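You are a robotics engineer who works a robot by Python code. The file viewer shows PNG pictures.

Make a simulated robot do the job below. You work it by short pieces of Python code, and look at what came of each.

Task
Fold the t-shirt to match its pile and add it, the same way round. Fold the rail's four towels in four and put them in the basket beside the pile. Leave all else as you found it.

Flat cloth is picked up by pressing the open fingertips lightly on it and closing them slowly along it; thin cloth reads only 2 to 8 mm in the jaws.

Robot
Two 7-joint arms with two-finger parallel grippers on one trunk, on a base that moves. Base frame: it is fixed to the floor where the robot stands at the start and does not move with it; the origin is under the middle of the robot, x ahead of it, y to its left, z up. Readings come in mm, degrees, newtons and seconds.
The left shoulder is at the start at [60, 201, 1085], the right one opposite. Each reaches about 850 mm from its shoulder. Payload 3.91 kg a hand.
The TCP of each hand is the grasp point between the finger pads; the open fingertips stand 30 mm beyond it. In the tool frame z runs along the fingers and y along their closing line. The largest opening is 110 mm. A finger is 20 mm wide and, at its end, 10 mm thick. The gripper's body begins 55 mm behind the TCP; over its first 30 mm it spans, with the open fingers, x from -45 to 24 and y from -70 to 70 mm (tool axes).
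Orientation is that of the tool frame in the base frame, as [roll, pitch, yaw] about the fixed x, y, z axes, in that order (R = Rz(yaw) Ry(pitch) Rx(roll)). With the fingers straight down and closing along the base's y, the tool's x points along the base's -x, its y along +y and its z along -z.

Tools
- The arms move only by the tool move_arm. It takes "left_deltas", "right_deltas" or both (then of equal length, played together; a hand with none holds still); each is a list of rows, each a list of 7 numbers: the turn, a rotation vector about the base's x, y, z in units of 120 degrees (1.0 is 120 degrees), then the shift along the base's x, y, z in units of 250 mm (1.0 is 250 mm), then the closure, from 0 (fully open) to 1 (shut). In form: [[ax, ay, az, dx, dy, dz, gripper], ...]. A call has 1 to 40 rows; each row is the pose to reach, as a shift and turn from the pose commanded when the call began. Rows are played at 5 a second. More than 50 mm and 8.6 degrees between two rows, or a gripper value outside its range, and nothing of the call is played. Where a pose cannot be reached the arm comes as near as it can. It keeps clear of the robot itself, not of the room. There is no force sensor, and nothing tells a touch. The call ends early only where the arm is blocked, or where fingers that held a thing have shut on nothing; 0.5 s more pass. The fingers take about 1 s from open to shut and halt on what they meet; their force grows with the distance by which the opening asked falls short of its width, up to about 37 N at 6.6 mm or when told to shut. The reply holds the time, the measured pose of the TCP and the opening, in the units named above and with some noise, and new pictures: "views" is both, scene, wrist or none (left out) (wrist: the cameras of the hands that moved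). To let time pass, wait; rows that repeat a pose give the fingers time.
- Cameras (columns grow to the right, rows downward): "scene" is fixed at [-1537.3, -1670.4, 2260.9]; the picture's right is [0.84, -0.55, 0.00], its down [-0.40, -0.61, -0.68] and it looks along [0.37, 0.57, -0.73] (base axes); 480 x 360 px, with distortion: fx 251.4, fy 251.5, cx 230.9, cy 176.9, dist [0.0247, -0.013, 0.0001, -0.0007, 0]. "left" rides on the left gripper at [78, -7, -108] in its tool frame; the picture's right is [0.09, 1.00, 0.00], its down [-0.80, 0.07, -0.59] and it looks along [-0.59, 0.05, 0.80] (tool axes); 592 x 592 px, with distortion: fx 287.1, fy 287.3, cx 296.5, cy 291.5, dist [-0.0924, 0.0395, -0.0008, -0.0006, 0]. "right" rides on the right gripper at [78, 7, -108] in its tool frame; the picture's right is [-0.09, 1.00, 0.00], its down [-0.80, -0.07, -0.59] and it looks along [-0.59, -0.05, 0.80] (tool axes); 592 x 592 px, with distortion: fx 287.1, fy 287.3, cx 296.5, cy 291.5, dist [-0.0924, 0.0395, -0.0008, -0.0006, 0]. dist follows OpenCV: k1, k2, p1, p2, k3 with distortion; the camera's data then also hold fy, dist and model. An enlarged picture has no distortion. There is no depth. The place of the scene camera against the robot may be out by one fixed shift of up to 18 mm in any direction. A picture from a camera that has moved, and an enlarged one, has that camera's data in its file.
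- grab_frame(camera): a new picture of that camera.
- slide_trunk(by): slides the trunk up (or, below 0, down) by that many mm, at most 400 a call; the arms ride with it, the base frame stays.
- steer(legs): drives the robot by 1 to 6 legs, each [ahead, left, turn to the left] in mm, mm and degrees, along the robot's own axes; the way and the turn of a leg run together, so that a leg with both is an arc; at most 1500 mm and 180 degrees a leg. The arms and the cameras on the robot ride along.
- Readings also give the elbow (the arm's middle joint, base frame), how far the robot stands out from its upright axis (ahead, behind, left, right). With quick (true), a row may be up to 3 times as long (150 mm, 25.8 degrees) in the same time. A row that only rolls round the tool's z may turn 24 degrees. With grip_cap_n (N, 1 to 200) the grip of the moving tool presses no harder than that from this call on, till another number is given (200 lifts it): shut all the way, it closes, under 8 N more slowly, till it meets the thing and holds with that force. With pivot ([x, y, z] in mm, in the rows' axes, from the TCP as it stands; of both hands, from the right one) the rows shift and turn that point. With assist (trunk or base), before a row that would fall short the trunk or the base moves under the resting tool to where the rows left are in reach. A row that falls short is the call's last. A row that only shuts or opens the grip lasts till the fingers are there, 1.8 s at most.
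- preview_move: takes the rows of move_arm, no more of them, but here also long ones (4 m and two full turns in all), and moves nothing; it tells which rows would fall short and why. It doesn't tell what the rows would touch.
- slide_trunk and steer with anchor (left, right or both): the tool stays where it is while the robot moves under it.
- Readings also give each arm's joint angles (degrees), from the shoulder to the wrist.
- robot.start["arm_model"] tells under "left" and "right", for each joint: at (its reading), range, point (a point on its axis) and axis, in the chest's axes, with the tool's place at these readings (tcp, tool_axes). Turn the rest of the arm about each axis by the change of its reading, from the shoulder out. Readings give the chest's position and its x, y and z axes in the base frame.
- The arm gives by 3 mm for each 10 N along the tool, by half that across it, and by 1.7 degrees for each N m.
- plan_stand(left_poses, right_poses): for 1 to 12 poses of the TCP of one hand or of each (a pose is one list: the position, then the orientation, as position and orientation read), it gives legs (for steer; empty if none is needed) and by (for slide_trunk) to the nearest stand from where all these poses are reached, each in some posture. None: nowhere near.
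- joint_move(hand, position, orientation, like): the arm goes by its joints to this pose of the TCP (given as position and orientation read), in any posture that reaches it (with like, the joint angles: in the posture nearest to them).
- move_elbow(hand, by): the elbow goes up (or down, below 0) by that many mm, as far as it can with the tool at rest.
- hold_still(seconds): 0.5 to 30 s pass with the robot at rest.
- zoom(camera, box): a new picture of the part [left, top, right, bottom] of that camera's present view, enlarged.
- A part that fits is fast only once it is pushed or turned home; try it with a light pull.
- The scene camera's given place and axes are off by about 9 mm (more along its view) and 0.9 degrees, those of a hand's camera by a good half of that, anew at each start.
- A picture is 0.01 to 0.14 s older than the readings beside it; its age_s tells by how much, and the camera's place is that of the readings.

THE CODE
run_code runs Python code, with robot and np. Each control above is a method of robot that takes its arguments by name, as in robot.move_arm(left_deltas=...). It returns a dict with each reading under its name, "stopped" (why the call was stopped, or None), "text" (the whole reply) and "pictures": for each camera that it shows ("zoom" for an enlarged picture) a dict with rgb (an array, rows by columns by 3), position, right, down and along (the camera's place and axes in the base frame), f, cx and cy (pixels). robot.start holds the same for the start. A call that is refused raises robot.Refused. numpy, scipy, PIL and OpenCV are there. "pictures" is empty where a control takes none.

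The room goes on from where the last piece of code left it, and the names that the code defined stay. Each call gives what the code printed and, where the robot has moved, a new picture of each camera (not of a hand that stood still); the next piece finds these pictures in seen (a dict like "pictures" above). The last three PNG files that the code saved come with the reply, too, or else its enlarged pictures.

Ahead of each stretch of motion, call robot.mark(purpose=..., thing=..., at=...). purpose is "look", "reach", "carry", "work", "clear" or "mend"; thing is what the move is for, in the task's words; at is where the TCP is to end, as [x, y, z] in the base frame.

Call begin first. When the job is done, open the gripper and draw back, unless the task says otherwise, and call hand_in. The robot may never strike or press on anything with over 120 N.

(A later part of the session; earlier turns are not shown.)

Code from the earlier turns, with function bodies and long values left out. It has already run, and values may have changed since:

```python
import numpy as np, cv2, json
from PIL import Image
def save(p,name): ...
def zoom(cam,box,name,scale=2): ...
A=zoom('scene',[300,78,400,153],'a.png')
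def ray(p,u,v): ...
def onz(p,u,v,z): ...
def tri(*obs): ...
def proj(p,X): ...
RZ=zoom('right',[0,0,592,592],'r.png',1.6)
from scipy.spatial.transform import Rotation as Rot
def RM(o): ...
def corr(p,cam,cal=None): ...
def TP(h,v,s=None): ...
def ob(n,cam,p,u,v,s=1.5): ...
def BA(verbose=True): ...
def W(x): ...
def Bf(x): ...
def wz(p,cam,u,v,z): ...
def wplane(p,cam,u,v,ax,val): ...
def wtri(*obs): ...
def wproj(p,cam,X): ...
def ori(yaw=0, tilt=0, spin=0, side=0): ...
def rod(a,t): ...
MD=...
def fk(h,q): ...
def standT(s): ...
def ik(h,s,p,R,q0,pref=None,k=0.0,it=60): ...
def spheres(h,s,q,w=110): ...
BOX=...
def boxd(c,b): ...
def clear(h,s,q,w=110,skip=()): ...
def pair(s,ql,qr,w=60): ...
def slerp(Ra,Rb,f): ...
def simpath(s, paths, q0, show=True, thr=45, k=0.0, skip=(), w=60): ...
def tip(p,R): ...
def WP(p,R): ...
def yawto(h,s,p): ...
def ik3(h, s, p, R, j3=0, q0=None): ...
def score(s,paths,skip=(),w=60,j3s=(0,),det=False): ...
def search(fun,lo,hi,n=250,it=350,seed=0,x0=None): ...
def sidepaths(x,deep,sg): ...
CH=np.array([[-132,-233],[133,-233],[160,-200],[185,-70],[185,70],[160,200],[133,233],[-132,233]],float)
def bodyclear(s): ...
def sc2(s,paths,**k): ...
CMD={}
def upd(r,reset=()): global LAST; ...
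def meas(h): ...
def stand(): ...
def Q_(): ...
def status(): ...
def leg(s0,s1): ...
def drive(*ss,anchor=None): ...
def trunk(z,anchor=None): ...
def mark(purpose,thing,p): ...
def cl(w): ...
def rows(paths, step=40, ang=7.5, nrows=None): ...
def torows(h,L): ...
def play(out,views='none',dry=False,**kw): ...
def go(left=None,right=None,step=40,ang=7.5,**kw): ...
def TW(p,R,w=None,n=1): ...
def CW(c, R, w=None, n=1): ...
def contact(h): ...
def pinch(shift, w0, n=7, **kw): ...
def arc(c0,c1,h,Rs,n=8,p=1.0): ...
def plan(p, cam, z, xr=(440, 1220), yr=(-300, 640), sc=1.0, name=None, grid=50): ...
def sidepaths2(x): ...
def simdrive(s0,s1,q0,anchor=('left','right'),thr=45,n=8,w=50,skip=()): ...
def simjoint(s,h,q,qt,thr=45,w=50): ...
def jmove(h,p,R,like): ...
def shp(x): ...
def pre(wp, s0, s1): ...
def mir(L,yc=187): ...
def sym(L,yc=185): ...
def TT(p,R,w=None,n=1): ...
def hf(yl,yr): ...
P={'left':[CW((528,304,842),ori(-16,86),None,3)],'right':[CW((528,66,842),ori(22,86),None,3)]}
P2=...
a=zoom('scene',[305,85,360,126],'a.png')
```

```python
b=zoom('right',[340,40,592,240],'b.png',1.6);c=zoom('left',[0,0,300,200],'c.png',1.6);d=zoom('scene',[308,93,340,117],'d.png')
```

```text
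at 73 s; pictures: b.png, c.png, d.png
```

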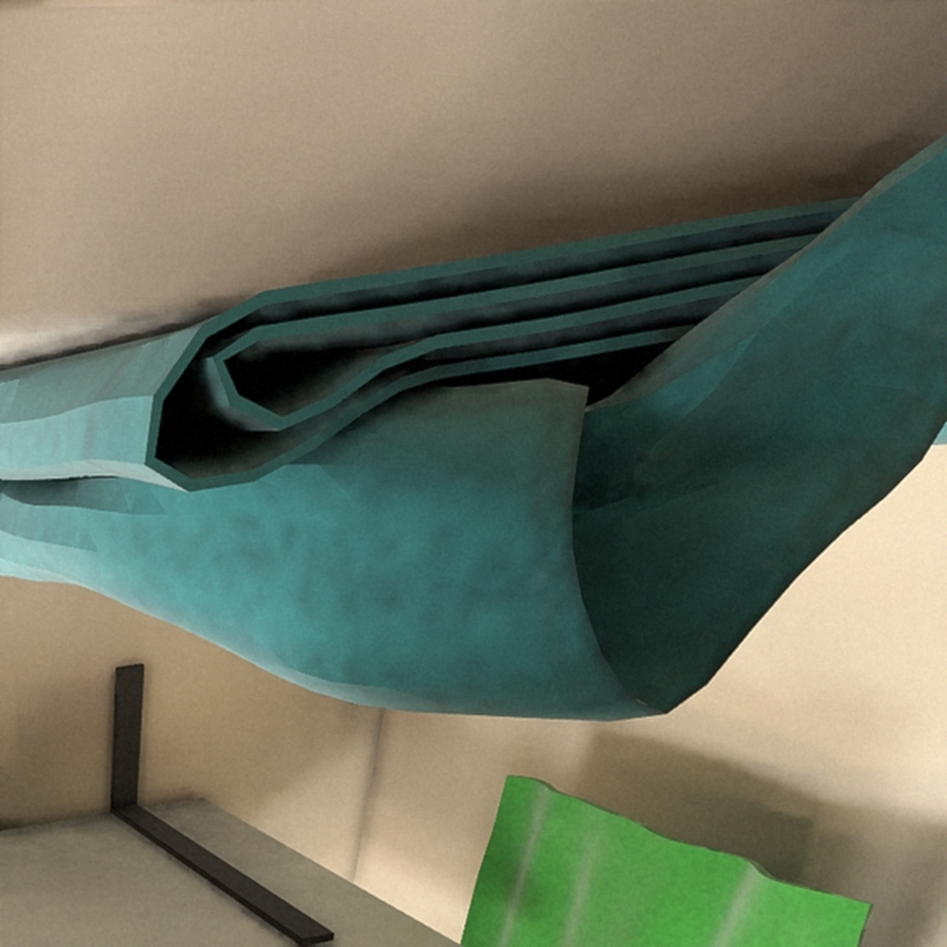

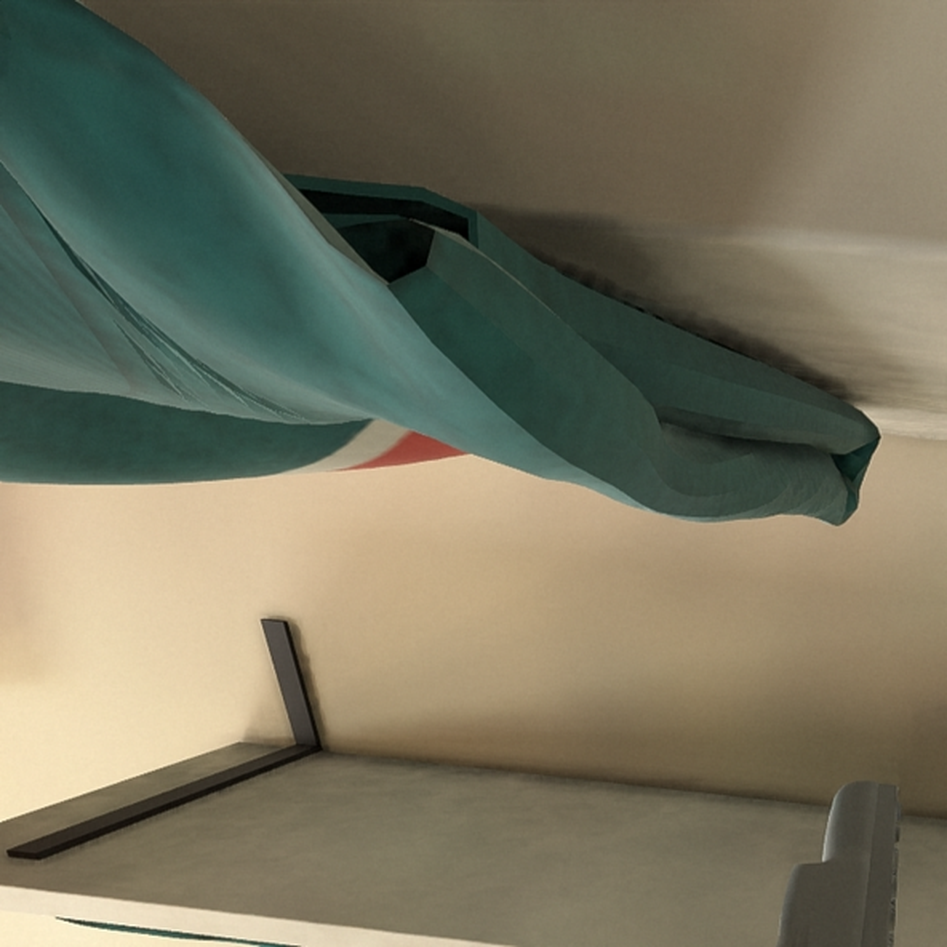

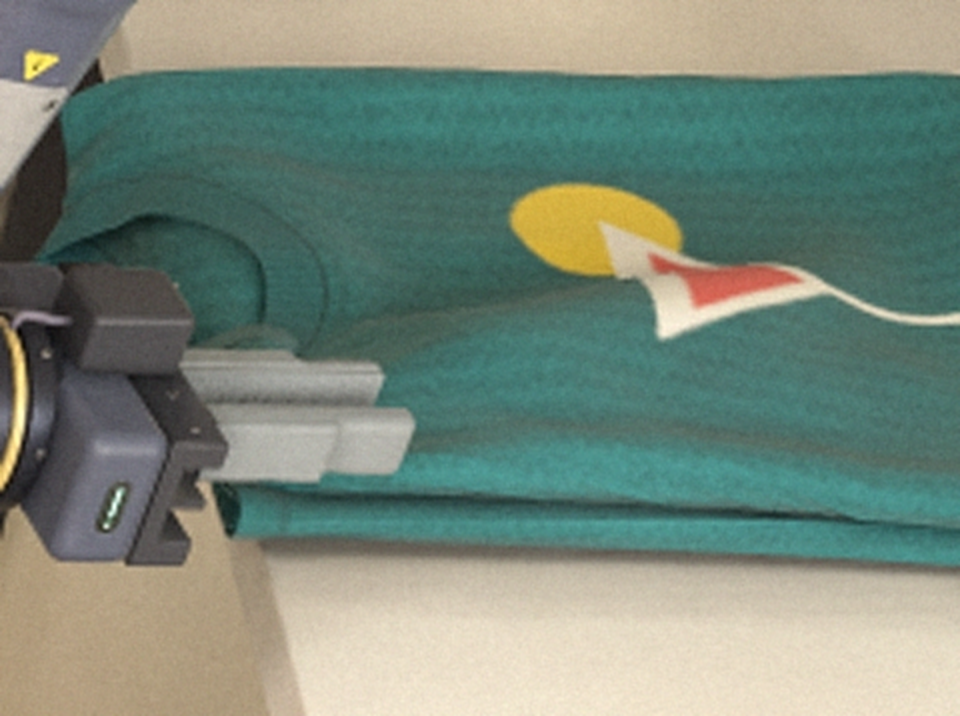

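```python
P={'left':[CW((530,330,890),ori(-6,62),30),CW((545,290,930),ori(-6,35),44),CW((550,285,950),ori(-5,10),56)],'right':[CW((530,30,890),ori(12,62),30),CW((545,70,930),ori(8,35),44),CW((550,80,950),ori(5,10),56)]}
q=simpath(stand(),P,Q_(),thr=45,w=40)
```

```text
0 l [508 332 913] q [-39  20 -28 141  16 -39 -19] el [ 210  429 1287]  {'self': (27, 'wrist')} 
0 r [509  25 913] q [-25  16 -23 141  -1 -36 -15] el [ 204  -88 1283]  {'self': (37, 'wrist')} 
1 l [536 291 960] q [-84  53 -90 114  60  38 -41] el [ 148  205 1247]  {} 
1 r [536  69 960] q [-82  46 -87 115  54  33 -42] el [ 152  130 1268]  {} (-46, 'upper', 'upper')
2 l [555 285 981] q [-69  59 -88  88  44  74 -23] el [ 224  194 1220]  {} 
2 r [555  80 981] q [-68  56 -86  89  40  72 -22] el [ 224  165 1231]  {} (-94, 'upper', 'upper')
at 73 s; pictures: none, as the robot has not moved
```

```python
def jplan(s,h,q,wp,j3,**k):
    qt,e=ik3(h,s,wp[0],wp[1],j3);
    if e>1: print('IK err',e)
    return qt,simjoint(s,h,q,qt,**k)
wl=CW((560,290,940),ori(-5,8),56);wr=CW((560,80,940),ori(5,8),56)
ql,q=jplan(stand(),'left',Q_(),wl,-12);qr,q=jplan(stand(),'right',q,wr,-8)
```

```text
joint left [-30  30 -12  85 -16  65  20] {'self': (22, 'wrist'), 'table': (27, 'body')} (195, 'body', 'fing') min tip z 781
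joint right [-26  29  -8  86 -19  65  21] {'self': (33, 'wrist'), 'table': (24, 'cam')} (48, 'body', 'body') min tip z 784
at 73 s; pictures: none, as the robot has not moved
```

```python
for yl,yr in ((14,20),(18,24)):
    P={'left':[CW((535,330,890),ori(-yl+4,62),30),CW((555,295,925),ori(-yl,35),44),CW((560,290,940),ori(-yl+4,8),56)],'right':[CW((535,35,890),ori(yr-4,62),30),CW((555,70,925),ori(yr,35),44),CW((560,78,940),ori(yr-6,8),56)]}
    q=simpath(stand(),P,Q_(),thr=45,w=40)
```

```text
0 l [514 334 913] q [-36  20 -30 140   5 -37 -14] el [ 210  434 1287]  {'self': (29, 'wrist'), 'towels': (44, 'upper')} 
0 r [514  29 913] q [-23  16 -23 140 -11 -34 -10] el [ 206  -90 1282]  {'self': (39, 'wrist')} 
1 l [546 297 955] q [-74  34 -71 114  36  25 -33] el [ 169  316 1291]  {'towels': (42, 'upper')} 
1 r [547  67 955] q [-61  22 -54 114  13  22 -22] el [ 181  -18 1297]  {} 
2 l [566 289 971] q [-62  49 -72  85  29  68 -19] el [ 238  253 1250]  {} 
2 r [566  79 971] q [-55  39 -55  86  13  64 -12] el [ 242   59 1271]  {} 
0 l [514 335 913] q [-34  19 -31 140  -6 -35  -9] el [ 208  441 1286]  {'self': (29, 'wrist'), 'towels': (37, 'upper')} 
0 r [515  28 913] q [-20  16 -24 139 -23 -33  -3] el [ 205  -96 1281]  {'self': (40, 'wrist')} 
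1 l [546 298 955] q [-65  25 -58 113  15  22 -21] el [ 178  373 1297]  {'towels': (35, 'upper')} 
1 r [547  66 955] q [-34  15 -22 113 -13  23  -5] el [ 193  -79 1288]  {} 
2 l [566 289 971] q [-56  41 -57  85  16  65 -13] el [ 241  305 1268]  {} 
2 r [565  80 971] q [-35  30 -22  86  -9  64   0] el [ 258  -23 1273]  {}
at 73 s; pictures: none, as the robot has not moved
```

```python
yl,yr=20,24
P={'left':[CW((535,330,890),ori(-yl+5,62),30),CW((555,295,925),ori(-yl,35),44),CW((555,290,940),ori(-yl+6,8),56)],'right':[CW((535,35,890),ori(yr-4,62),30),CW((555,70,925),ori(yr,35),44),CW((555,78,940),ori(yr-8,8),56)]}
q=simpath(stand(),P,Q_(),thr=45,w=40)
mark('reach','folded t-shirt',P['right'][-1][0])
r=go(P['left'],P['right']);status()
a=zoom('scene',[305,85,360,126],'a.png')
```

```text
0 l [514 336 913] q [-34  19 -31 140  -9 -35  -8] el [ 208  443 1286]  {'self': (29, 'wrist'), 'towels': (36, 'upper')} 
0 r [515  28 913] q [-20  16 -24 139 -23 -33  -3] el [ 205  -96 1281]  {'self': (40, 'wrist')} 
1 l [547 298 955] q [-60  22 -51 113   8  22 -17] el [ 182  394 1296]  {'rail': (42, 'upper'), 'towels': (32, 'upper')} 
1 r [547  66 955] q [-34  15 -22 113 -13  23  -5] el [ 193  -79 1288]  {} 
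2 l [561 289 971] q [-54  37 -51  87  10  63  -9] el [ 239  324 1274]  {} 
2 r [561  80 971] q [-36  29 -23  87  -9  63   3] el [ 253  -23 1275]  {} 
t 76.0 stand [ 60.1 186.4   0.1 964.1]
  left tcp [560.2 288.8 971.9] tip [564.4 287.8 942.2] d [-0.3  0.2  0.8] ang 0.2 w 56.2 q [-56  37 -53  87  11  63 -10] el [ 235.  321. 1275.] {}
  right tcp [560.4  79.6 971.2] tip [564.5  80.8 941.5] d [-0.1  0.   0.1] ang 0.1 w 56.2 q [-38  29 -24  87  -8  63   2] el [ 250.  -21. 1276.] {}
at 76 s; pictures: scene, right, left, a.png
```

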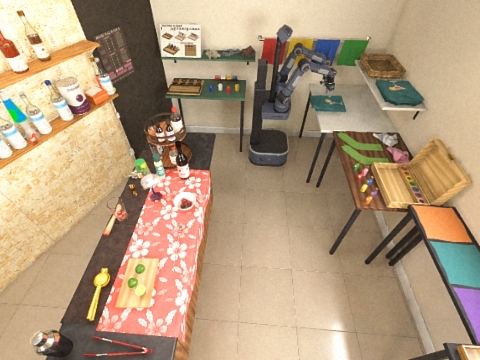

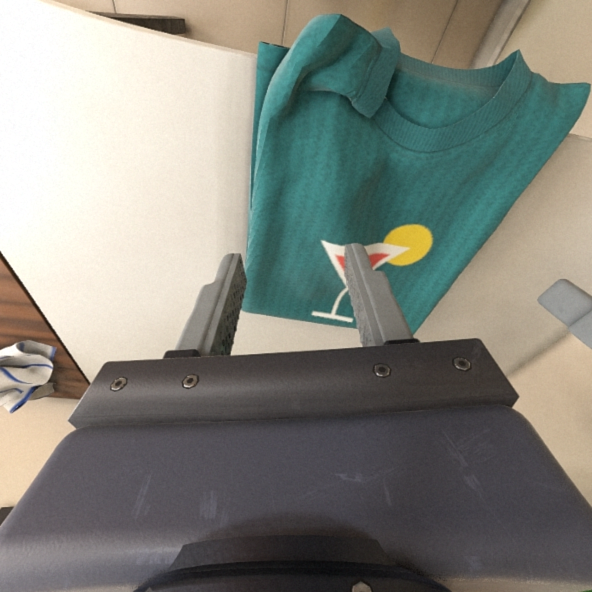

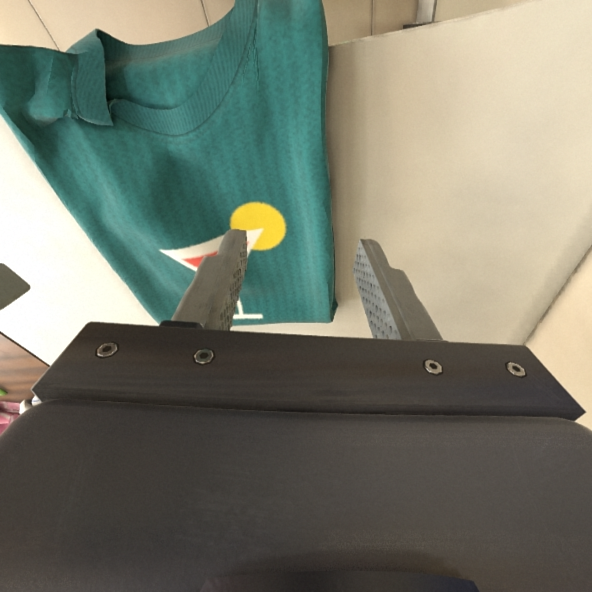

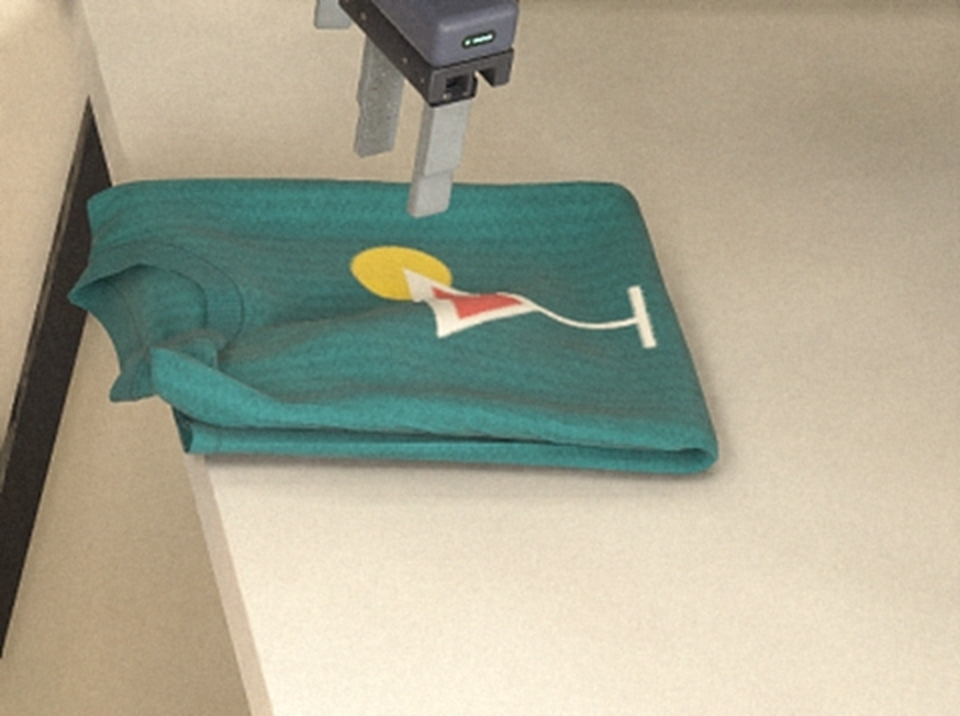

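```python
L5=seen['left'];R5=seen['right']
b=zoom('right',[240,0,440,160],'b.png',1.6);c=zoom('left',[0,0,200,170],'c.png',1.6)
p1=plan(R5,'right',802,xr=(380,850),yr=(0,380),sc=1.5);p2=plan(L5,'left',802,xr=(380,850),yr=(0,380),sc=1.5)
Image.fromarray(np.hstack([p2,p1])).save('p.png')
print('left shoulder',wtri((R5,'right',590,84),(a,'scene',88,203)))
print('left neck',wtri((R5,'right',519,50),(a,'scene',69,298)))
print('right neck',wtri((R5,'right',388,28),(a,'scene',110,400),(L5,'left',97,29)))
print('right sh',wtri((R5,'right',338,14),(a,'scene',153,349)))
print('curl',wtri((R5,'right',371,119),(L5,'left',113,126)))
print('hemR',wtri((R5,'right',259,42),(a,'scene',187,452)))
print('front neck',wtri((R5,'right',432,128),(L5,'left',175,109)))
print('sun',wtri((R5,'right',408,244),(a,'scene',401,272),(L5,'left',258,226)))
print('foot',wtri((R5,'right',352,320),(a,'scene',634,287),(L5,'left',262,316)))
print('foldL',wz(L5,'left',333,321,795),'foldR',wz(R5,'right',244,311,795))
```

```text
left shoulder (array([455.2, 311.3, 790. ]), [0.3, 0.3])
left neck (array([444.7, 260.6, 753.6]), [0.1, 0.1])
right neck (array([452.8, 139.5, 758.8]), [1.5, 0.9, 1.2])
right sh (array([456.3,  90.2, 823.6]), [0.4, 0.4])
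curl (array([511.2, 137.6, 804.9]), [0.4, 0.4])
hemR (array([479.5,  40.8, 786.4]), [1.5, 1.5])
front neck (array([508.3, 193.3, 801.2]), [0.6, 0.6])
sun (array([630.7, 231.8, 795.1]), [1.2, 1.6, 0.4])
foot (array([762.1, 205.1, 806.1]), [0.5, 0.7, 0.2])
foldL [800.3 300.5 795. ] foldR [781.   50.9 795. ]
at 76 s; pictures: b.png, c.png, p.png
```

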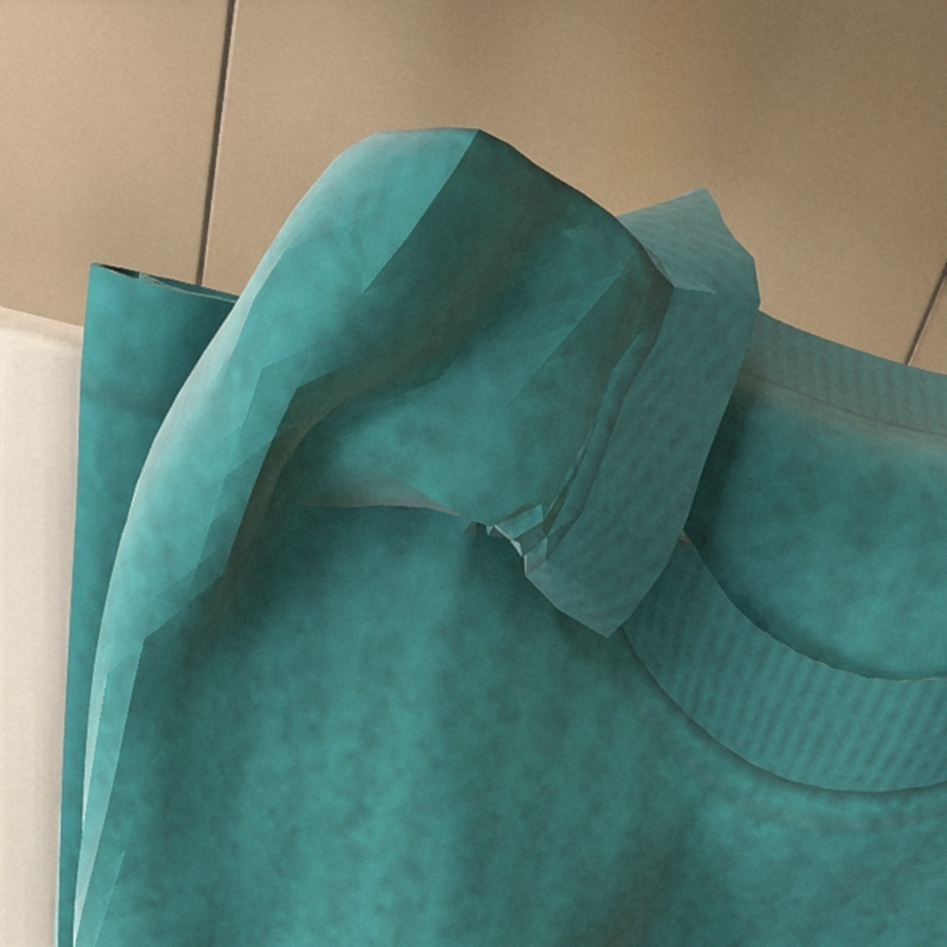

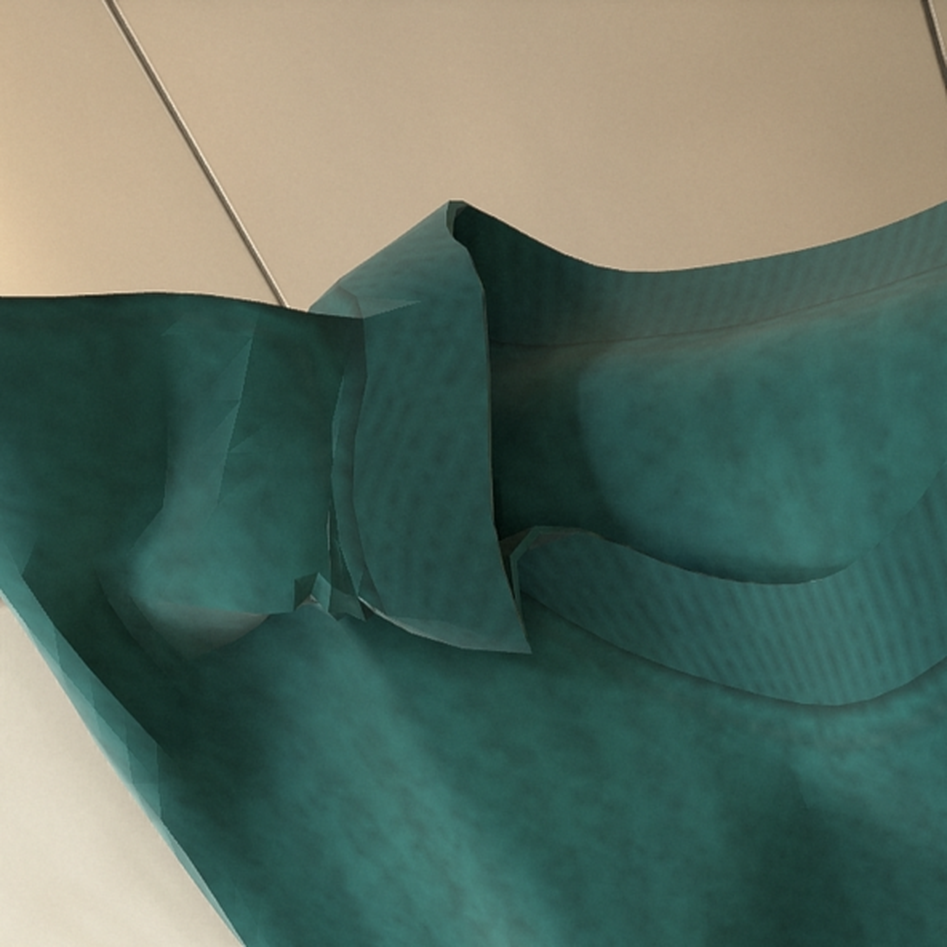

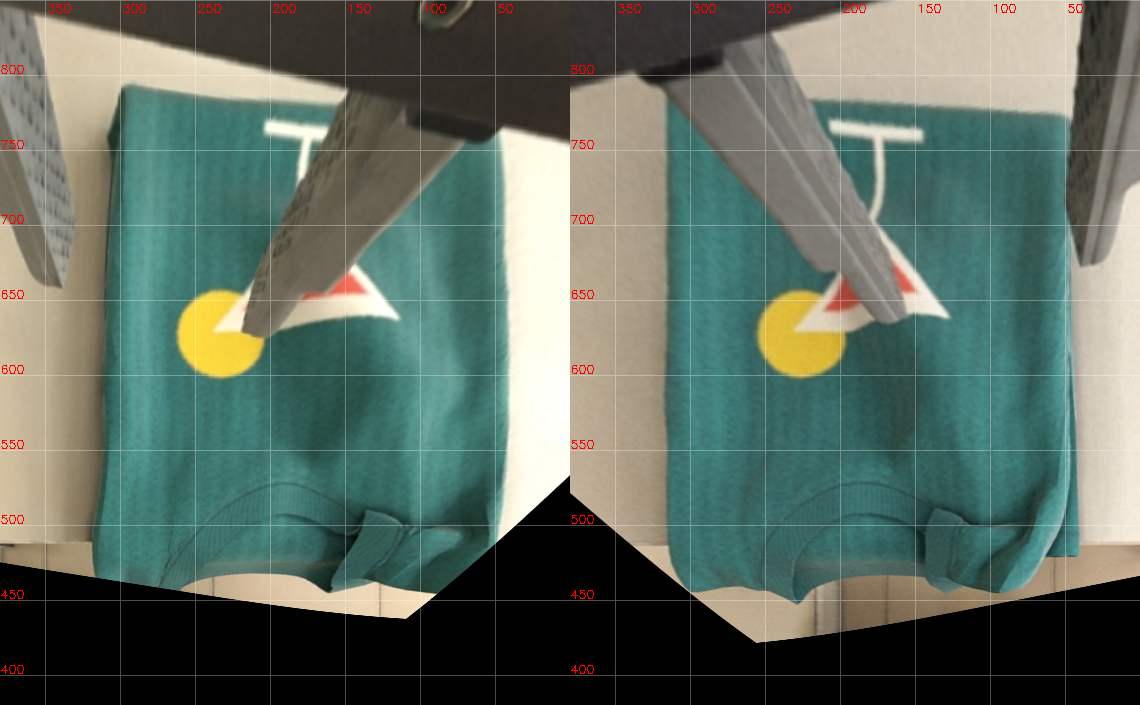

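```python
Rl=ori(-10,25);Rr=ori(10,25)
P={'left':[CW((760,278,870),Rl,40),CW((822,276,830),Rl,40),CW((824,276,785),Rl,40,2)],'right':[CW((750,84,870),Rr,40),CW((806,85,830),Rr,40),CW((808,85,785),Rr,40,2)]}
P2={'left':[CW((775,276,785),Rl,40,6)],'right':[CW((759,85,785),Rr,40,6)]}
q=simpath(stand(),{h:P[h]+P2[h] for h in P},Q_(),thr=45,w=40)
mark('reach','folded t-shirt',P['right'][-1][0])
r=go(P['left'],P['right'])
mark('work','folded t-shirt',P2['right'][-1][0])
r=go(P2['left'],P2['right']);status()
a=zoom('scene',[305,85,360,126],'a.png')
```

```text
0 l [756 279 901] q [-32  61 -44  56  23  50 -12] el [ 370  297 1170]  {} 
0 r [746  83 901] q [-23  54 -22  60  -2  46   0] el [ 370   18 1188]  {} (44, 'body', 'body')
1 l [818 277 861] q [-21  75 -43  30  25  58  -8] el [ 424  309 1086]  {} 
1 r [802  84 861] q [-17  67 -20  41   0  52  -2] el [ 417   25 1120]  {} (41, 'body', 'body')
2 l [820 277 816] q [-20  78 -42  32  25  53  -9] el [ 430  307 1067]  {} 
2 r [804  84 816] q [-15  70 -20  42   0  47  -2] el [ 426   26 1100]  {} (41, 'body', 'body')
3 l [771 277 816] q [-27  69 -41  55  26  42 -13] el [ 400  293 1126]  {} 
3 r [755  84 816] q [-20  62 -21  62  -1  37  -1] el [ 399   24 1150]  {} (41, 'body', 'body')
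t 80.3 stand [ 60.2 186.5   0.1 963.2]
  left tcp [770.9 276.9 817.1] tip [783.5 274.8 790. ] d [-0.5  0.3  0.7] ang 0.3 w 39.2 q [-28  68 -40  57  24  41 -13] el [ 397.  296. 1133.] {}
  right tcp [755.8  84.3 816.2] tip [768.3  86.5 789. ] d [ 0.3 -0.1 -0.2] ang 0.1 w 40.0 q [-20  61 -20  62  -2  36   0] el [ 397.   21. 1152.] {}
at 80 s; pictures: scene, right, left, a.png
```

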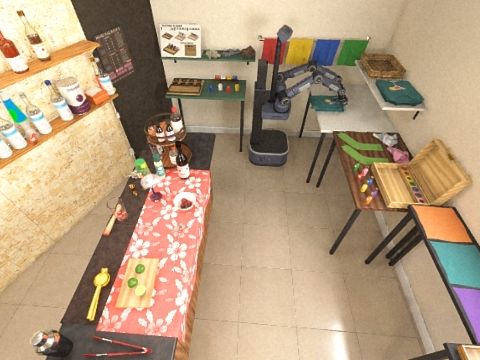

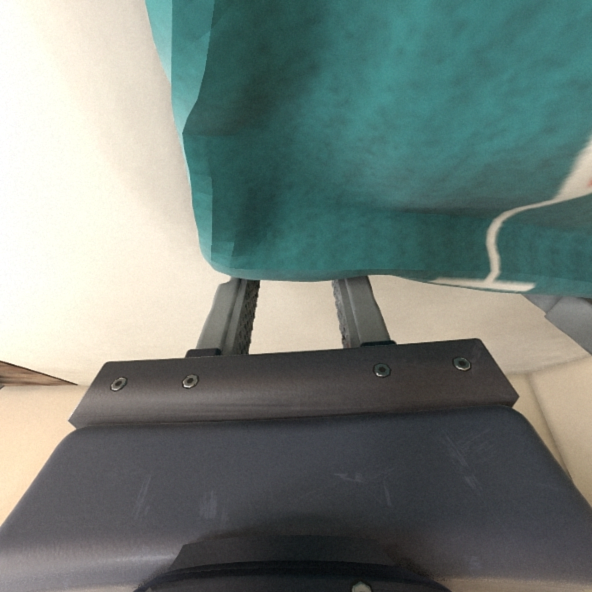

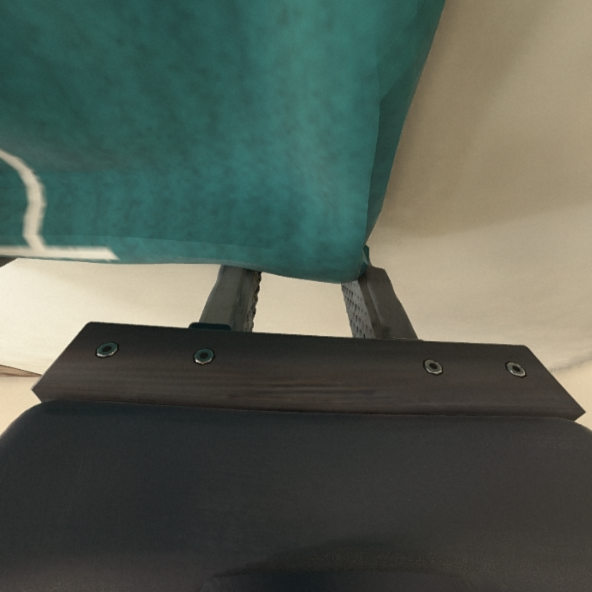

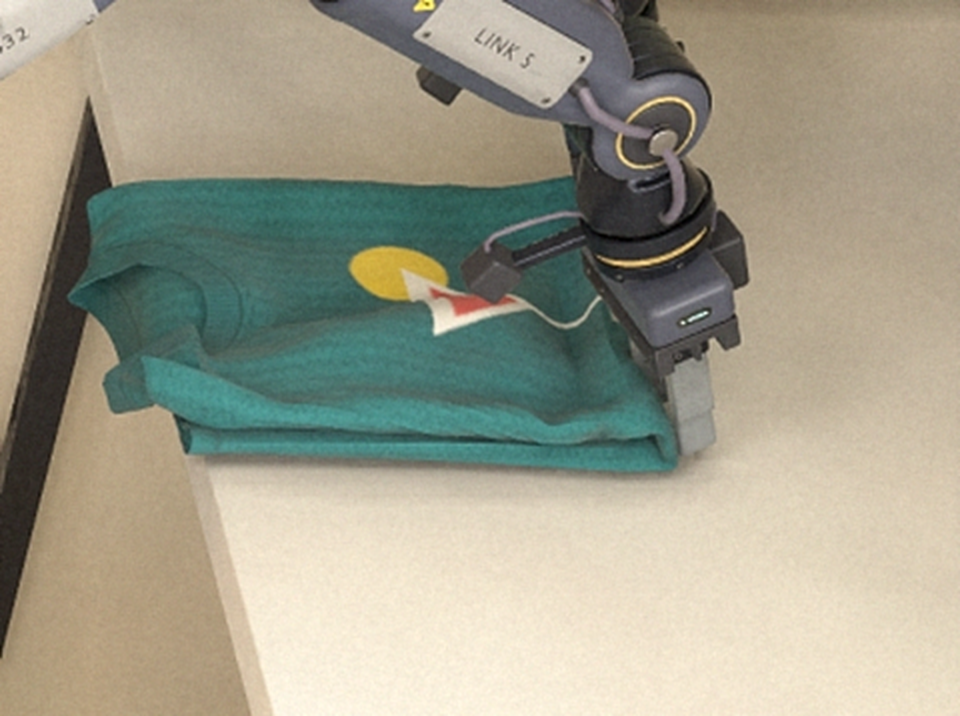

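```python
H=zoom('scene',[320,120,440,210],'h.png');H2=zoom('scene',[310,170,430,280],'h2.png')
print(wplane(A,'scene',943,527,0,1190),wtri((RZ,'right',148,264),(A,'scene',357,525)),wtri((RZ,'right',118,506),(A,'scene',943,527)))
```

```text
[1190.  -267.1  776.6] (array([ 645.4, -287. ,  773.4]), [15.8, 15.8]) (array([1188.3, -268.8,  777.1]), [0.9, 0.9])
at 83 s; pictures: h.png, h2.png
```

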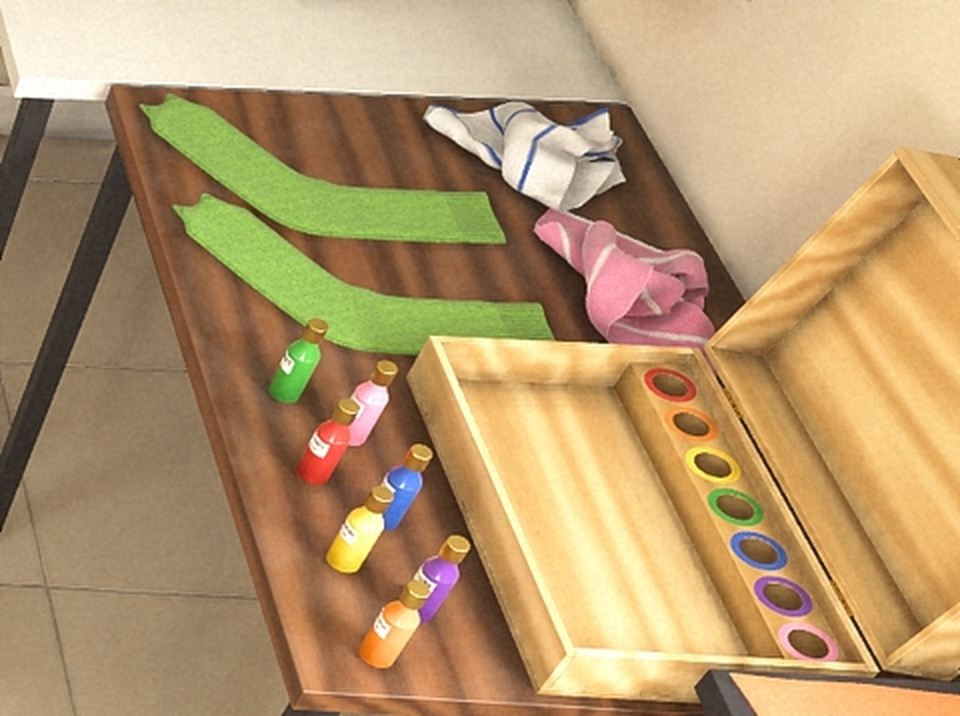

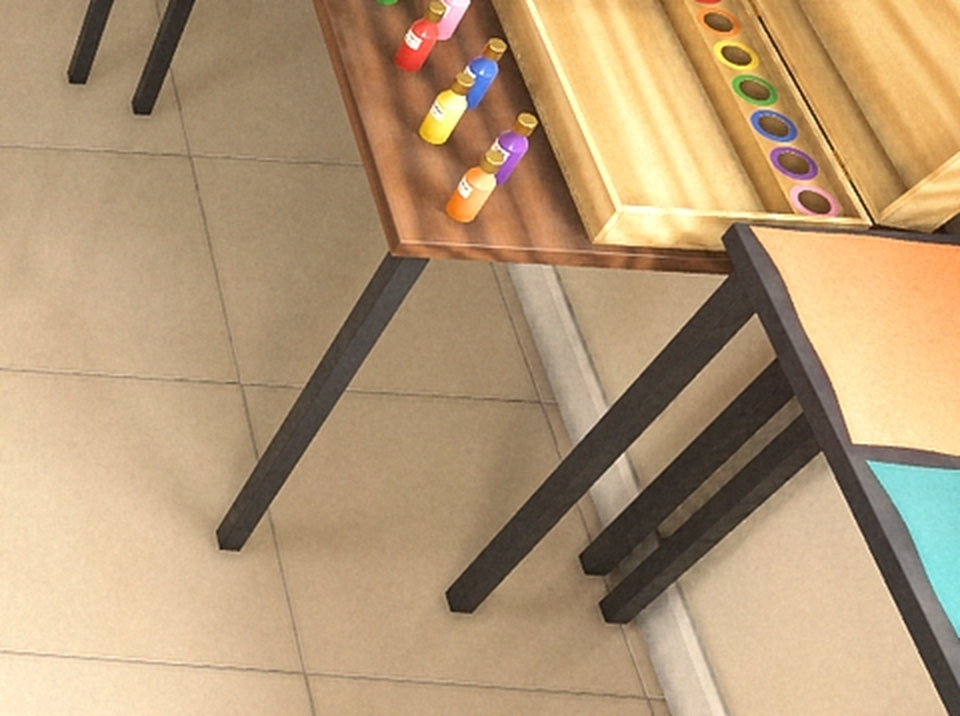

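```python
print('corners',wz(H,'scene',111,84,779),wz(H,'scene',301,693,779))
for nm,(u,v,u2,v2) in dict(green=(286,392,317,324),pink=(357,436,387,367),red=(315,474,348,405),orange=(378,657,417,588)).items():
    p=wz(H,'scene',u,v,779);print(nm,p,wplane(H,'scene',u2,v2,1,p[1]))
print('box',wz(H,'scene',408,378,779),wplane(H,'scene',432,337,1,wz(H,'scene',408,378,779)[1]),'lid top',wplane(H,'scene',900,150,1,-690))
print('legs',[wz(H2,'scene',u,v,0) for u,v in((77,79),(143,108),(230,543))])
Sx=robot.start['pictures']['scene'];print('bar',wz(Sx,'scene',210,171,900),wz(Sx,'scene',210,171,1000),wz(Sx,'scene',213,205,0),wz(Sx,'scene',190,355,0),wz(Sx,'scene',215,134,0))
```

```text
corners [ 596.8 -267.9  779. ] [  595.8 -1149.7   779. ]
green [ 675.6 -770.8  779. ] [ 672.2 -770.8  874.5]
pink [ 730.3 -827.9  779. ] [ 722.5 -827.9  875.7]
red [ 675.9 -882.4  779. ] [ 671.5 -882.4  876.3]
orange [  674.8 -1104.3   779. ] [  670.1 -1104.3   878.5]
box [ 803.9 -742.   779. ] [ 804.5 -742.   837.5] lid top [1155.2 -690.  1052.2]
legs [array([ 530.2, -237.1,    0. ]), array([ 638.4, -298.2,    0. ]), array([  638.6, -1121.6,     0. ])]
bar [-467.6 -985.6  900. ] [ -447.7 -1079.8  1000. ] [-544.2 -648.8    0. ] [ -540.9 -1999.6     0. ] [-673.   594.4    0. ]
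at 83 s; pictures: none, as the robot has not moved
```

```python
BOX['brown']=([594,-1152,755],[1200,-265,800]);BOX['bottles']=([655,-1125,779],[1000,-750,882]);BOX['lid']=([1000,-1150,779],[1200,-680,1060])
LEGS=((530,-232),(532,589),(638,-298),(638,-1118),(-282,240),(-269,581))
def bodyclear(s):
    Rs,ts=standT(s);c=CH@Rs[:2,:2].T+ts[:2]
    col=np.array([[-40,-90],[-40,90],[-270,90],[-270,-90],[-290,0]],float)@Rs[:2,:2].T+ts[:2]
    def pd(P,b,zlo,zhi):
        P=np.vstack([P+(np.roll(P,1,0)-P)*f for f in np.linspace(0,1,6)[:-1]])
        lo,hi=np.array(b[0]),np.array(b[1]);dz=max(zlo-hi[2],lo[2]-zhi)
        d=np.maximum(lo[:2]-P,P-hi[:2]);d=(np.linalg.norm(np.maximum(d,0),axis=1)+np.minimum(d.max(1),0)).min()
        return max(d,dz)
    out=[]
    for k in ('table','brown','bottles','green','gshelf','shelf','towels'):
        out.append((round(pd(c,BOX[k],s[3]-250,s[3]-170)),'chest-'+k,'',0))
        out.append((round(pd(col[2:] if False else col,BOX[k],200 if k in('green','gshelf') else s[3]-250,1700)),'mast-'+k,'',0))
        out.append((round(pd(np.array([[-100,-90],[-100,90],[-270,90],[-270,-90]],float)@Rs[:2,:2].T+ts[:2],BOX[k],200,1300)),'col-'+k,'',0))
    for lg in LEGS:
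        l=Rs[:2,:2].T@(np.array(lg)-ts[:2]);dd=np.abs(l)-160
        out.append((round(np.linalg.norm(np.maximum(dd,0))-90-20),'base-leg',lg,0))
    out.append((round(615-(ts[1]+160*(abs(Rs[1,0])+abs(Rs[1,1]))+90)),'base-wall','',0))
    return min(out,key=lambda r:r[0])
def pilep(x):
    s=(x[0],x[1],x[2],1145)
    D=[((-40,1440),x[5],x[6]),((-160,1320),(x[5]+x[3])/2,72),((-293,1187),x[3],60)]
    E=[((-40,1440),x[7],x[6]),((-160,1320),(x[7]+x[4])/2,72),((-293,1187),x[4],60)]
    return s,{'left':[WP((930,p[0],p[1]),ori(y,t,90)) for p,y,t in D],'right':[WP((1125,p[0],p[1]),ori(y,t,90)) for p,y,t in E]}
def f_(x):
    r=sc2(*pilep(x),skip=('pile',),w=15);return (min(r[0],30)+ (x[3]+x[4]+x[5]+x[7]-260)*.15,)+r
pop=search(f_,[300,-680,35,50,55,45,70,50],[560,-420,85,85,85,85,105,85],n=150,it=500,x0=[430,-520,58,60,70,55,90,60])
[print('  ',f,np.round(x),bodyclear(pilep(x)[0])) for f,x in pop[:4]];XP=pop[0][1]
print(score(*pilep(XP),det=True,w=15))
```

```text
(np.float64(38.14723419767548), 30, 'wallXbody', 'right', 0) [ 457. -573.   59.   75.   83.   72.   98.   85.] (36, 'chest-bottles', '', 0)
   (np.float64(30.358040725802308), 32, 'chest-bottles', '', 0) [ 457. -575.   52.   72.   70.   53.   96.   67.] (32, 'chest-bottles', '', 0)
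   (np.float64(29.451533030329852), 30, 'base-leg', (530, -232), 0) [ 454. -539.   58.   61.   76.   54.  102.   66.] (30, 'base-leg', (530, -232), 0)
   (np.float64(22.055804821533997), 13, 'chest-bottles', '', 0) [ 499. -595.   58.   79.   75.   82.  105.   85.] (13, 'chest-bottles', '', 0)
0 0 left [ -47   63    0   34 -108   59   -4] {}
0 0 right [10 45  0 31 71 39  5] {'wallX': (30, 'body')}
  pair (64, 'body', 'cam')
0 1 left [-57  62   0  43 -81  75  -8] {}
0 1 right [19 27  0 60 49 45 13] {'wallX': (31, 'body')}
  pair (46, 'wrist', 'fore')
0 2 left [-67  69   0  50 -69  81   7] {'shelf': (40, 'body'), 'pile': (5, 'body')}
0 2 right [35 19  0 83 51 48 -5] {'shelf': (40, 'body'), 'wallX': (30, 'body'), 'pile': (5, 'body')}
  pair (25, 'wrist', 'fore')
(5, 'pilebody', 'left', 2)
at 83 s; pictures: none, as the robot has not moved
```

```python
def pickp(x):
    s=tuple(x[:4]);D=[(420,785,84),(520,810,84),(600,1000,70)]
    return s,{'left':[WP((X,290,z),ori(-6,t,90)) for X,z,t in D],'right':[WP((X,92,z),ori(0,t,90)) for X,z,t in D]}
def f_(x):
    s,P=pickp(x);r=sc2(s,P,w=60,j3s=(-15,5))
    j6=max(abs(ik3(h,s,*P[h][0],-5)[0][5]) for h in P)
    return (min(r[0],(112-j6)*3,60)-np.linalg.norm(np.array(x[:2])-[60,186])*.03,j6)+r
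pop=search(f_,[-200,-100,-10,780],[60,190,35,1000],n=80,it=200,x0=[-30,60,10,900])
[print('  ',f,np.round(x),bodyclear(pickp(x)[0])) for f,x in pop[:4]];XK=pop[0][1]
print(score(*pickp(XK),det=True,w=60))
```

```text
(np.float64(-103.67009646164809), np.float64(111.0041824609335), -102.63874353573043, 'reach', 'right', 0) [ 26. 190.  13. 934.] (-2, 'mast-green', '', 0)
   (np.float64(-106.21342050359357), np.float64(108.67668196337678), -105.15657545385496, 'reach', 'right', 0) [ 25. 190.  14. 933.] (3, 'mast-green', '', 0)
   (np.float64(-113.00786219561292), np.float64(110.0), -111.57266821122239, 'reach', 'left', 0) [ 12. 190.  32. 921.] (-36, 'base-leg', (-282, 240), 0)
   (np.float64(-116.41343429863063), np.float64(113.17368921632333), -113.17305115666697, 'reach', 'left', 0) [-48. 190.  30. 834.] (-93, 'base-leg', (-282, 240), 0)
(-107.66397114314393, 'reach', 'left', 0)
at 83 s; pictures: none, as the robot has not moved
```

```python
def ik3all(h,s,p,R,j3=0):
    m=MD[h];Rs,ts=standT(s);wv=Rs.T@(np.array(p)-R[:,2]*205-ts);Rl_=Rs.T@R
    d=wv-m['pt'][1];a=np.degrees(np.arctan2(d[1],d[0]))
    q=np.array([a if h=='left' else -a,50,j3,90,0,40,0.])
    for it in range(25):
        x,Rx,P,Ax=fk(h,q);e=wv-P[5]
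        if np.linalg.norm(e)<.2:break
        J=np.cross(Ax,P[5]-P)[[0,1,3]].T;dq=np.degrees(J.T@np.linalg.solve(J@J.T+200*np.eye(3),e));dq*=min(1,25/np.abs(dq).max())
        q[[0,1,3]]=np.clip(q[[0,1,3]]+dq,m['rng'][[0,1,3],0]+1,m['rng'][[0,1,3],1]-1)
    err=np.linalg.norm(e);q[4:]=0;x,Rx,P,Ax=fk(h,q)
    # wrist: axes a5,a6,a7 (a7 = +-a5 at zero)
    a5,a6=Ax[4],Ax[5]-Ax[4]*(Ax[4]@Ax[5]);a6/=np.linalg.norm(a6);Fm=np.array([np.cross(a6,a5),a6,a5]).T
    E=Rot.from_matrix(Fm.T@Rl_@Rx.T@Fm).as_euler('ZYZ',degrees=True);sg=np.sign(Ax[6]@a5);out=[]
    for j5,j6,j7 in (E,(E[0]+180,-E[1],E[2]+180)):
        qq=q.copy();qq[4:]=(np.array([j5,j6,sg*j7])+180)%360-180
        over=np.maximum(np.maximum(m['rng'][:,0]+2-qq,qq-m['rng'][:,1]+2),0)[4:].sum()
        out.append((qq,err+over if err+over>.3 else 0))
    return out
def ik3(h,s,p,R,j3=0,q0=None):
    S=ik3all(h,s,p,R,j3)
    ref=np.zeros(3) if q0 is None else q0[4:]
    return min(S,key=lambda r:(r[1]>2)*1e3+np.abs(r[0][4:]-ref)@[1,.5,.6])
import warnings;warnings.filterwarnings('ignore')
wp=WP((420,92,785),ori(0,84,90));qq,e=ik3('right',(-30,60,10,900),*wp);Rs,ts=standT((-30,60,10,900));x,Rx,_,_=fk('right',qq);print(qq,e,Rs@x+ts-wp[0],np.degrees(Rot.from_matrix(Rs@Rx@wp[1].T).magnitude()))
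pop=search(f_,[-200,-100,-10,780],[60,190,35,1000],n=80,it=200,x0=[-30,60,10,900])
[print('  ',f,np.round(x),bodyclear(pickp(x)[0])) for f,x in pop[:4]];XK=pop[0][1]
print(score(*pickp(XK),det=True,w=60))
```

```text
[-43.6  64.    0.  131.5  55.5 -96.5  83. ] 0 [-0.1  0.  -0. ] 0.004482550843348353
   (np.float64(54.410033234776606), np.float64(90.11566371819916), 60, 'flex', 'right', 0) [  5.   8.  27. 818.] (68, 'base-leg', (-282, 240), 0)
   (np.float64(54.136498953264635), np.float64(89.22416661770568), 63, 'flex', 'right', 0) [-13.   5.  29. 780.] (66, 'base-leg', (-282, 240), 0)
   (np.float64(53.51114291750337), np.float64(88.65532187597096), 63, 'flex', 'left', 0) [ 14. -25.  24. 834.] (94, 'base-leg', (-282, 240), 0)
   (np.float64(53.28592027002955), np.float64(90.61628445417801), 59, 'flex', 'right', 0) [ 22.  -1.  30. 808.] (90, 'base-leg', (-282, 240), 0)
0 0 left [  -2   31    0  136  -30  -62 -100] {}
0 0 right [-52  46   0 137  79 -94  75] {}
  pair (56, 'body', 'cam')
0 1 left [-10  36   0 118 -25 -49 -96] {'table': (49, 'body')}
0 1 right [-32  37   0 130  60 -87  62] {'table': (48, 'body')}
  pair (56, 'body', 'cam')
0 2 left [ -24   27    0   79    3   13 -113] {}
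0 2 right [-31  13   0  99  89 -61   2] {}
  pair (56, 'body', 'cam')
(60, 'flex', 'right', 0)
at 83 s; pictures: none, as the robot has not moved
```

```python
S5=(0,10,25,865)
gl=TW((415,290,790),ori(-5,84,90),60);gr=TW((415,92,790),ori(0,84,90),60)
s=stand();pl=pre(gl,s,S5);pr=pre(gr,s,S5);print(pl[0],pr[0])
Rl=CMD['left'][1];Rr=CMD['right'][1]
P={'left':[CW((790,276,800),Rl,40),CW((770,280,880),ori(-14,32,10),50),TW((660,275,915),ori(-24,58,50),60),pl],'right':[CW((775,85,800),Rr,40),CW((750,80,880),ori(8,32,10),50),TW((610,70,915),ori(-5,58,50),60),pr]}
q=simpath(s,P,Q_(),thr=45,w=50)
q=simdrive(s,(*S5[:3],s[3]),q,anchor=());q=simdrive((*S5[:3],s[3]),S5,q,anchor=())
Pn={'left':[TW((487,290,805),ori(-5,84,90)),TW((520,290,825),ori(-5,84,90)),TW((560,290,900),ori(-5,80,90)),TW((640,290,1100),ori(-5,70,90))],'right':[TW((487,92,805),ori(0,84,90)),TW((520,92,825),ori(0,84,90)),TW((560,92,900),ori(0,80,90)),TW((640,92,1100),ori(0,70,90))]}
q=simpath(S5,Pn,q,thr=45,w=50)
```

```text
[528.7 280.6 891.3] [444.1  98.7 891.3]
0 l [786 277 831] q [-25  70 -40  48  23  47 -11] el [ 406  300 1118]  {} 
0 r [771  84 831] q [-18  63 -20  55  -2  41  -1] el [ 404   22 1142]  {} (41, 'body', 'body')
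1 l [762 280 911] q [-30  57 -37  62  21  40 -27] el [ 362  320 1187]  {} 
1 r [743  77 911] q [-26  50 -26  69  -1  35  11] el [ 352   19 1207]  {} (44, 'body', 'body')
2 l [637 285 931] q [ -7  28   2 111  -2 -11 -73] el [ 278  471 1250]  {'towels': (7, 'upper'), 'rail': (17, 'upper')} 
2 r [585  72 931] q [-70  44 -61 121  23 -15  54] el [ 199  111 1267]  {} 
3 l [529 281 891] q [  -2   39   -5  137  -30  -73 -103] el [ 333  472 1211]  {'rail': (13, 'upper'), 'towels': (2, 'upper')} 
3 r [444  99 891] q [-91  70 -41 135  88 -53  88] el [ 112  244 1182]  {'self': (37, 'fore')} 
drive l [  -2   39   -5  137  -30  -73 -103] tcp [385. 293. 891.] el [ 127.  384. 1211.] {'rail': (35, 'upper'), 'towels': (14, 'upper')}
drive r [-91  70 -41 135  88 -53  88] tcp [385.  92. 891.] el [  23.   84. 1182.] {'self': (37, 'fore')}
  pair (54, 'body', 'cam') body (10, 'base-leg', (-282, 240), 0) err 0.0
drive l [  -2   39   -5  137  -30  -73 -103] tcp [385. 293. 793.] el [ 127.  384. 1113.] {}
drive r [-91  70 -41 135  88 -53  88] tcp [385.  92. 793.] el [  23.   84. 1083.] {'self': (37, 'fore')}
  pair (54, 'body', 'cam') body (58, 'base-leg', (-282, 240), 0) err 0.0
0 l [457 293 808] q [  -6   41   -2  125  -25  -62 -100] el [ 140  369 1114]  {} 
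0 r [457  92 808] q [-81  69 -50 131  72 -50  92] el [  78  100 1087]  {} 
1 l [490 293 828] q [ -9  40  -1 119 -23 -55 -99] el [ 138  361 1119]  {} 
1 r [490  92 828] q [-77  65 -55 129  65 -47  90] el [ 101   93 1100]  {} 
2 l [531 293 905] q [-14  32   0 108 -20 -32 -95] el [ 100  344 1149]  {} 
2 r [530  92 905] q [-80  52 -67 122  66 -35  70] el [ 104   33 1150]  {} 
3 l [ 612  292 1110] q [-18  33  12  62 -21  25 -93] el [ 110  330 1151]  {} 
3 r [ 612   92 1110] q [-71  28 -62  83 123 -39 -21] el [ 168  -92 1197]  {}
at 83 s; pictures: none, as the robot has not moved
```

```python
P1={'left':[CW((790,276,800),Rl,40),CW((730,240,990),ori(-22,30),55)],'right':[CW((775,85,800),Rr,40),CW((700,-10,990),ori(0,30),55)]}
q=simpath(s,P1,Q_(),thr=45,w=50)
Sm=(50,80,10,s[3])
q=simdrive(s,Sm,q,anchor=());q=simdrive(Sm,(*S5[:3],s[3]),q,anchor=());qd=simdrive((*S5[:3],s[3]),S5,q,anchor=())
for ya,yb in ((-5,25),(-12,35),(0,40)):
    print(ya,yb)
    P={'left':[TW((560,310,900),ori(ya,58,45),60),TW((440,292,880),ori(-5,80,85),60),gl],'right':[TW((560,100,900),ori(yb,58,45),60),TW((440,92,880),ori(5,80,85),60),gr]}
    q=simpath(S5,P,qd,thr=45,w=50)
```

```text
0 l [786 277 831] q [-25  70 -40  48  23  47 -11] el [ 406  300 1118]  {} 
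0 r [771  84 831] q [-18  63 -20  55  -2  41  -1] el [ 404   22 1142]  {} (41, 'body', 'body')
1 l [ 724  242 1021] q [-38  49 -41  57  19  56 -19] el [ 320  317 1225]  {} 
1 r [ 694  -10 1021] q [-27  34 -29  72  -7  49   5] el [ 285  -29 1258]  {} 
drive l [-38  49 -41  57  19  56 -19] tcp [ 694.  249. 1021.] el [ 284.  253. 1225.] {}
drive r [-27  34 -29  72  -7  49   5] tcp [ 708.   -5. 1021.] el [ 309.  -94. 1258.] {}
  pair (106, 'body', 'body') body (36, 'mast-green', '', 0) err 0.0
drive l [-38  49 -41  57  19  56 -19] tcp [ 579.  340. 1021.] el [ 181.  237. 1225.] {}
drive r [-27  34 -29  72  -7  49   5] tcp [ 657.   98. 1021.] el [ 295.  -91. 1258.] {}
  pair (106, 'body', 'body') body (28, 'base-leg', (-282, 240), 0) err 0.0
drive l [-38  49 -41  57  19  56 -19] tcp [579. 340. 923.] el [ 181.  237. 1127.] {}
drive r [-27  34 -29  72  -7  49   5] tcp [657.  98. 923.] el [ 295.  -91. 1159.] {}
  pair (106, 'body', 'body') body (58, 'base-leg', (-282, 240), 0) err 0.0
-5 25
0 l [535 312 916] q [-19  28  -4  95  15   7 -82] el [  82  330 1163]  {} 
0 r [537  89 916] q [-80  29 -77 119 -13  -2  67] el [ 143  -90 1198]  {} 
1 l [411 295 885] q [  9  20  19 132 -20 -41 -99] el [  18  381 1157]  {} 
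1 r [411  89 885] q [-111   84  -85  137   50   -6  105] el [ -90   58 1007]  {'self': (-64, 'fore')} 
2 l [385 293 793] q [  14   40   12  137  -30  -67 -113] el [ 101  431 1091]  {} 
2 r [385  92 793] q [-121  117  -71  135   56   10  137] el [-128   53  810]  {'self': (-64, 'fore')} 
-12 35
0 l [535 315 916] q [ -8  29   7  93  23  12 -98] el [  80  357 1152]  {} 
0 r [539  85 916] q [-66  16 -62 119 -10  -2  48] el [ 185 -162 1200]  {} 
1 l [411 295 885] q [  34   27   48  132  -10  -38 -118] el [   4  436 1121]  {'towels': (42, 'upper')} 
1 r [411  89 885] q [-109   70  -77  137   76  -21   75] el [ -57   29 1078]  {'self': (-58, 'fore')} 
2 l [385 293 793] q [  36   47   37  137  -27  -59 -131] el [  59  497 1032]  {'towels': (-19, 'upper')} 
2 r [385  92 793] q [-106   87  -56  135   97  -29   86] el [-73  82 995]  {'self': (-56, 'fore')} 
0 40
0 l [535 310 916] q [-30  29 -15  96  10   4 -69] el [  85  300 1171]  {} 
0 r [541  84 916] q [-46  10 -40 118  -2  -1  31] el [ 207 -198 1193]  {} 
1 l [411 295 885] q [-11  19  -4 132 -25 -44 -89] el [  28  345 1173]  {} 
1 r [411  89 885] q [-95  43 -54 137  77 -51  62] el [  64  -35 1175]  {'self': (24, 'fore')} 
2 l [385 293 793] q [  -4   40   -8  137  -30  -74 -102] el [ 131  375 1116]  {} 
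2 r [385  92 793] q [-89  68 -39 135  88 -56  88] el [  36   83 1091]  {'self': (28, 'fore')}
at 83 s; pictures: none, as the robot has not moved
```

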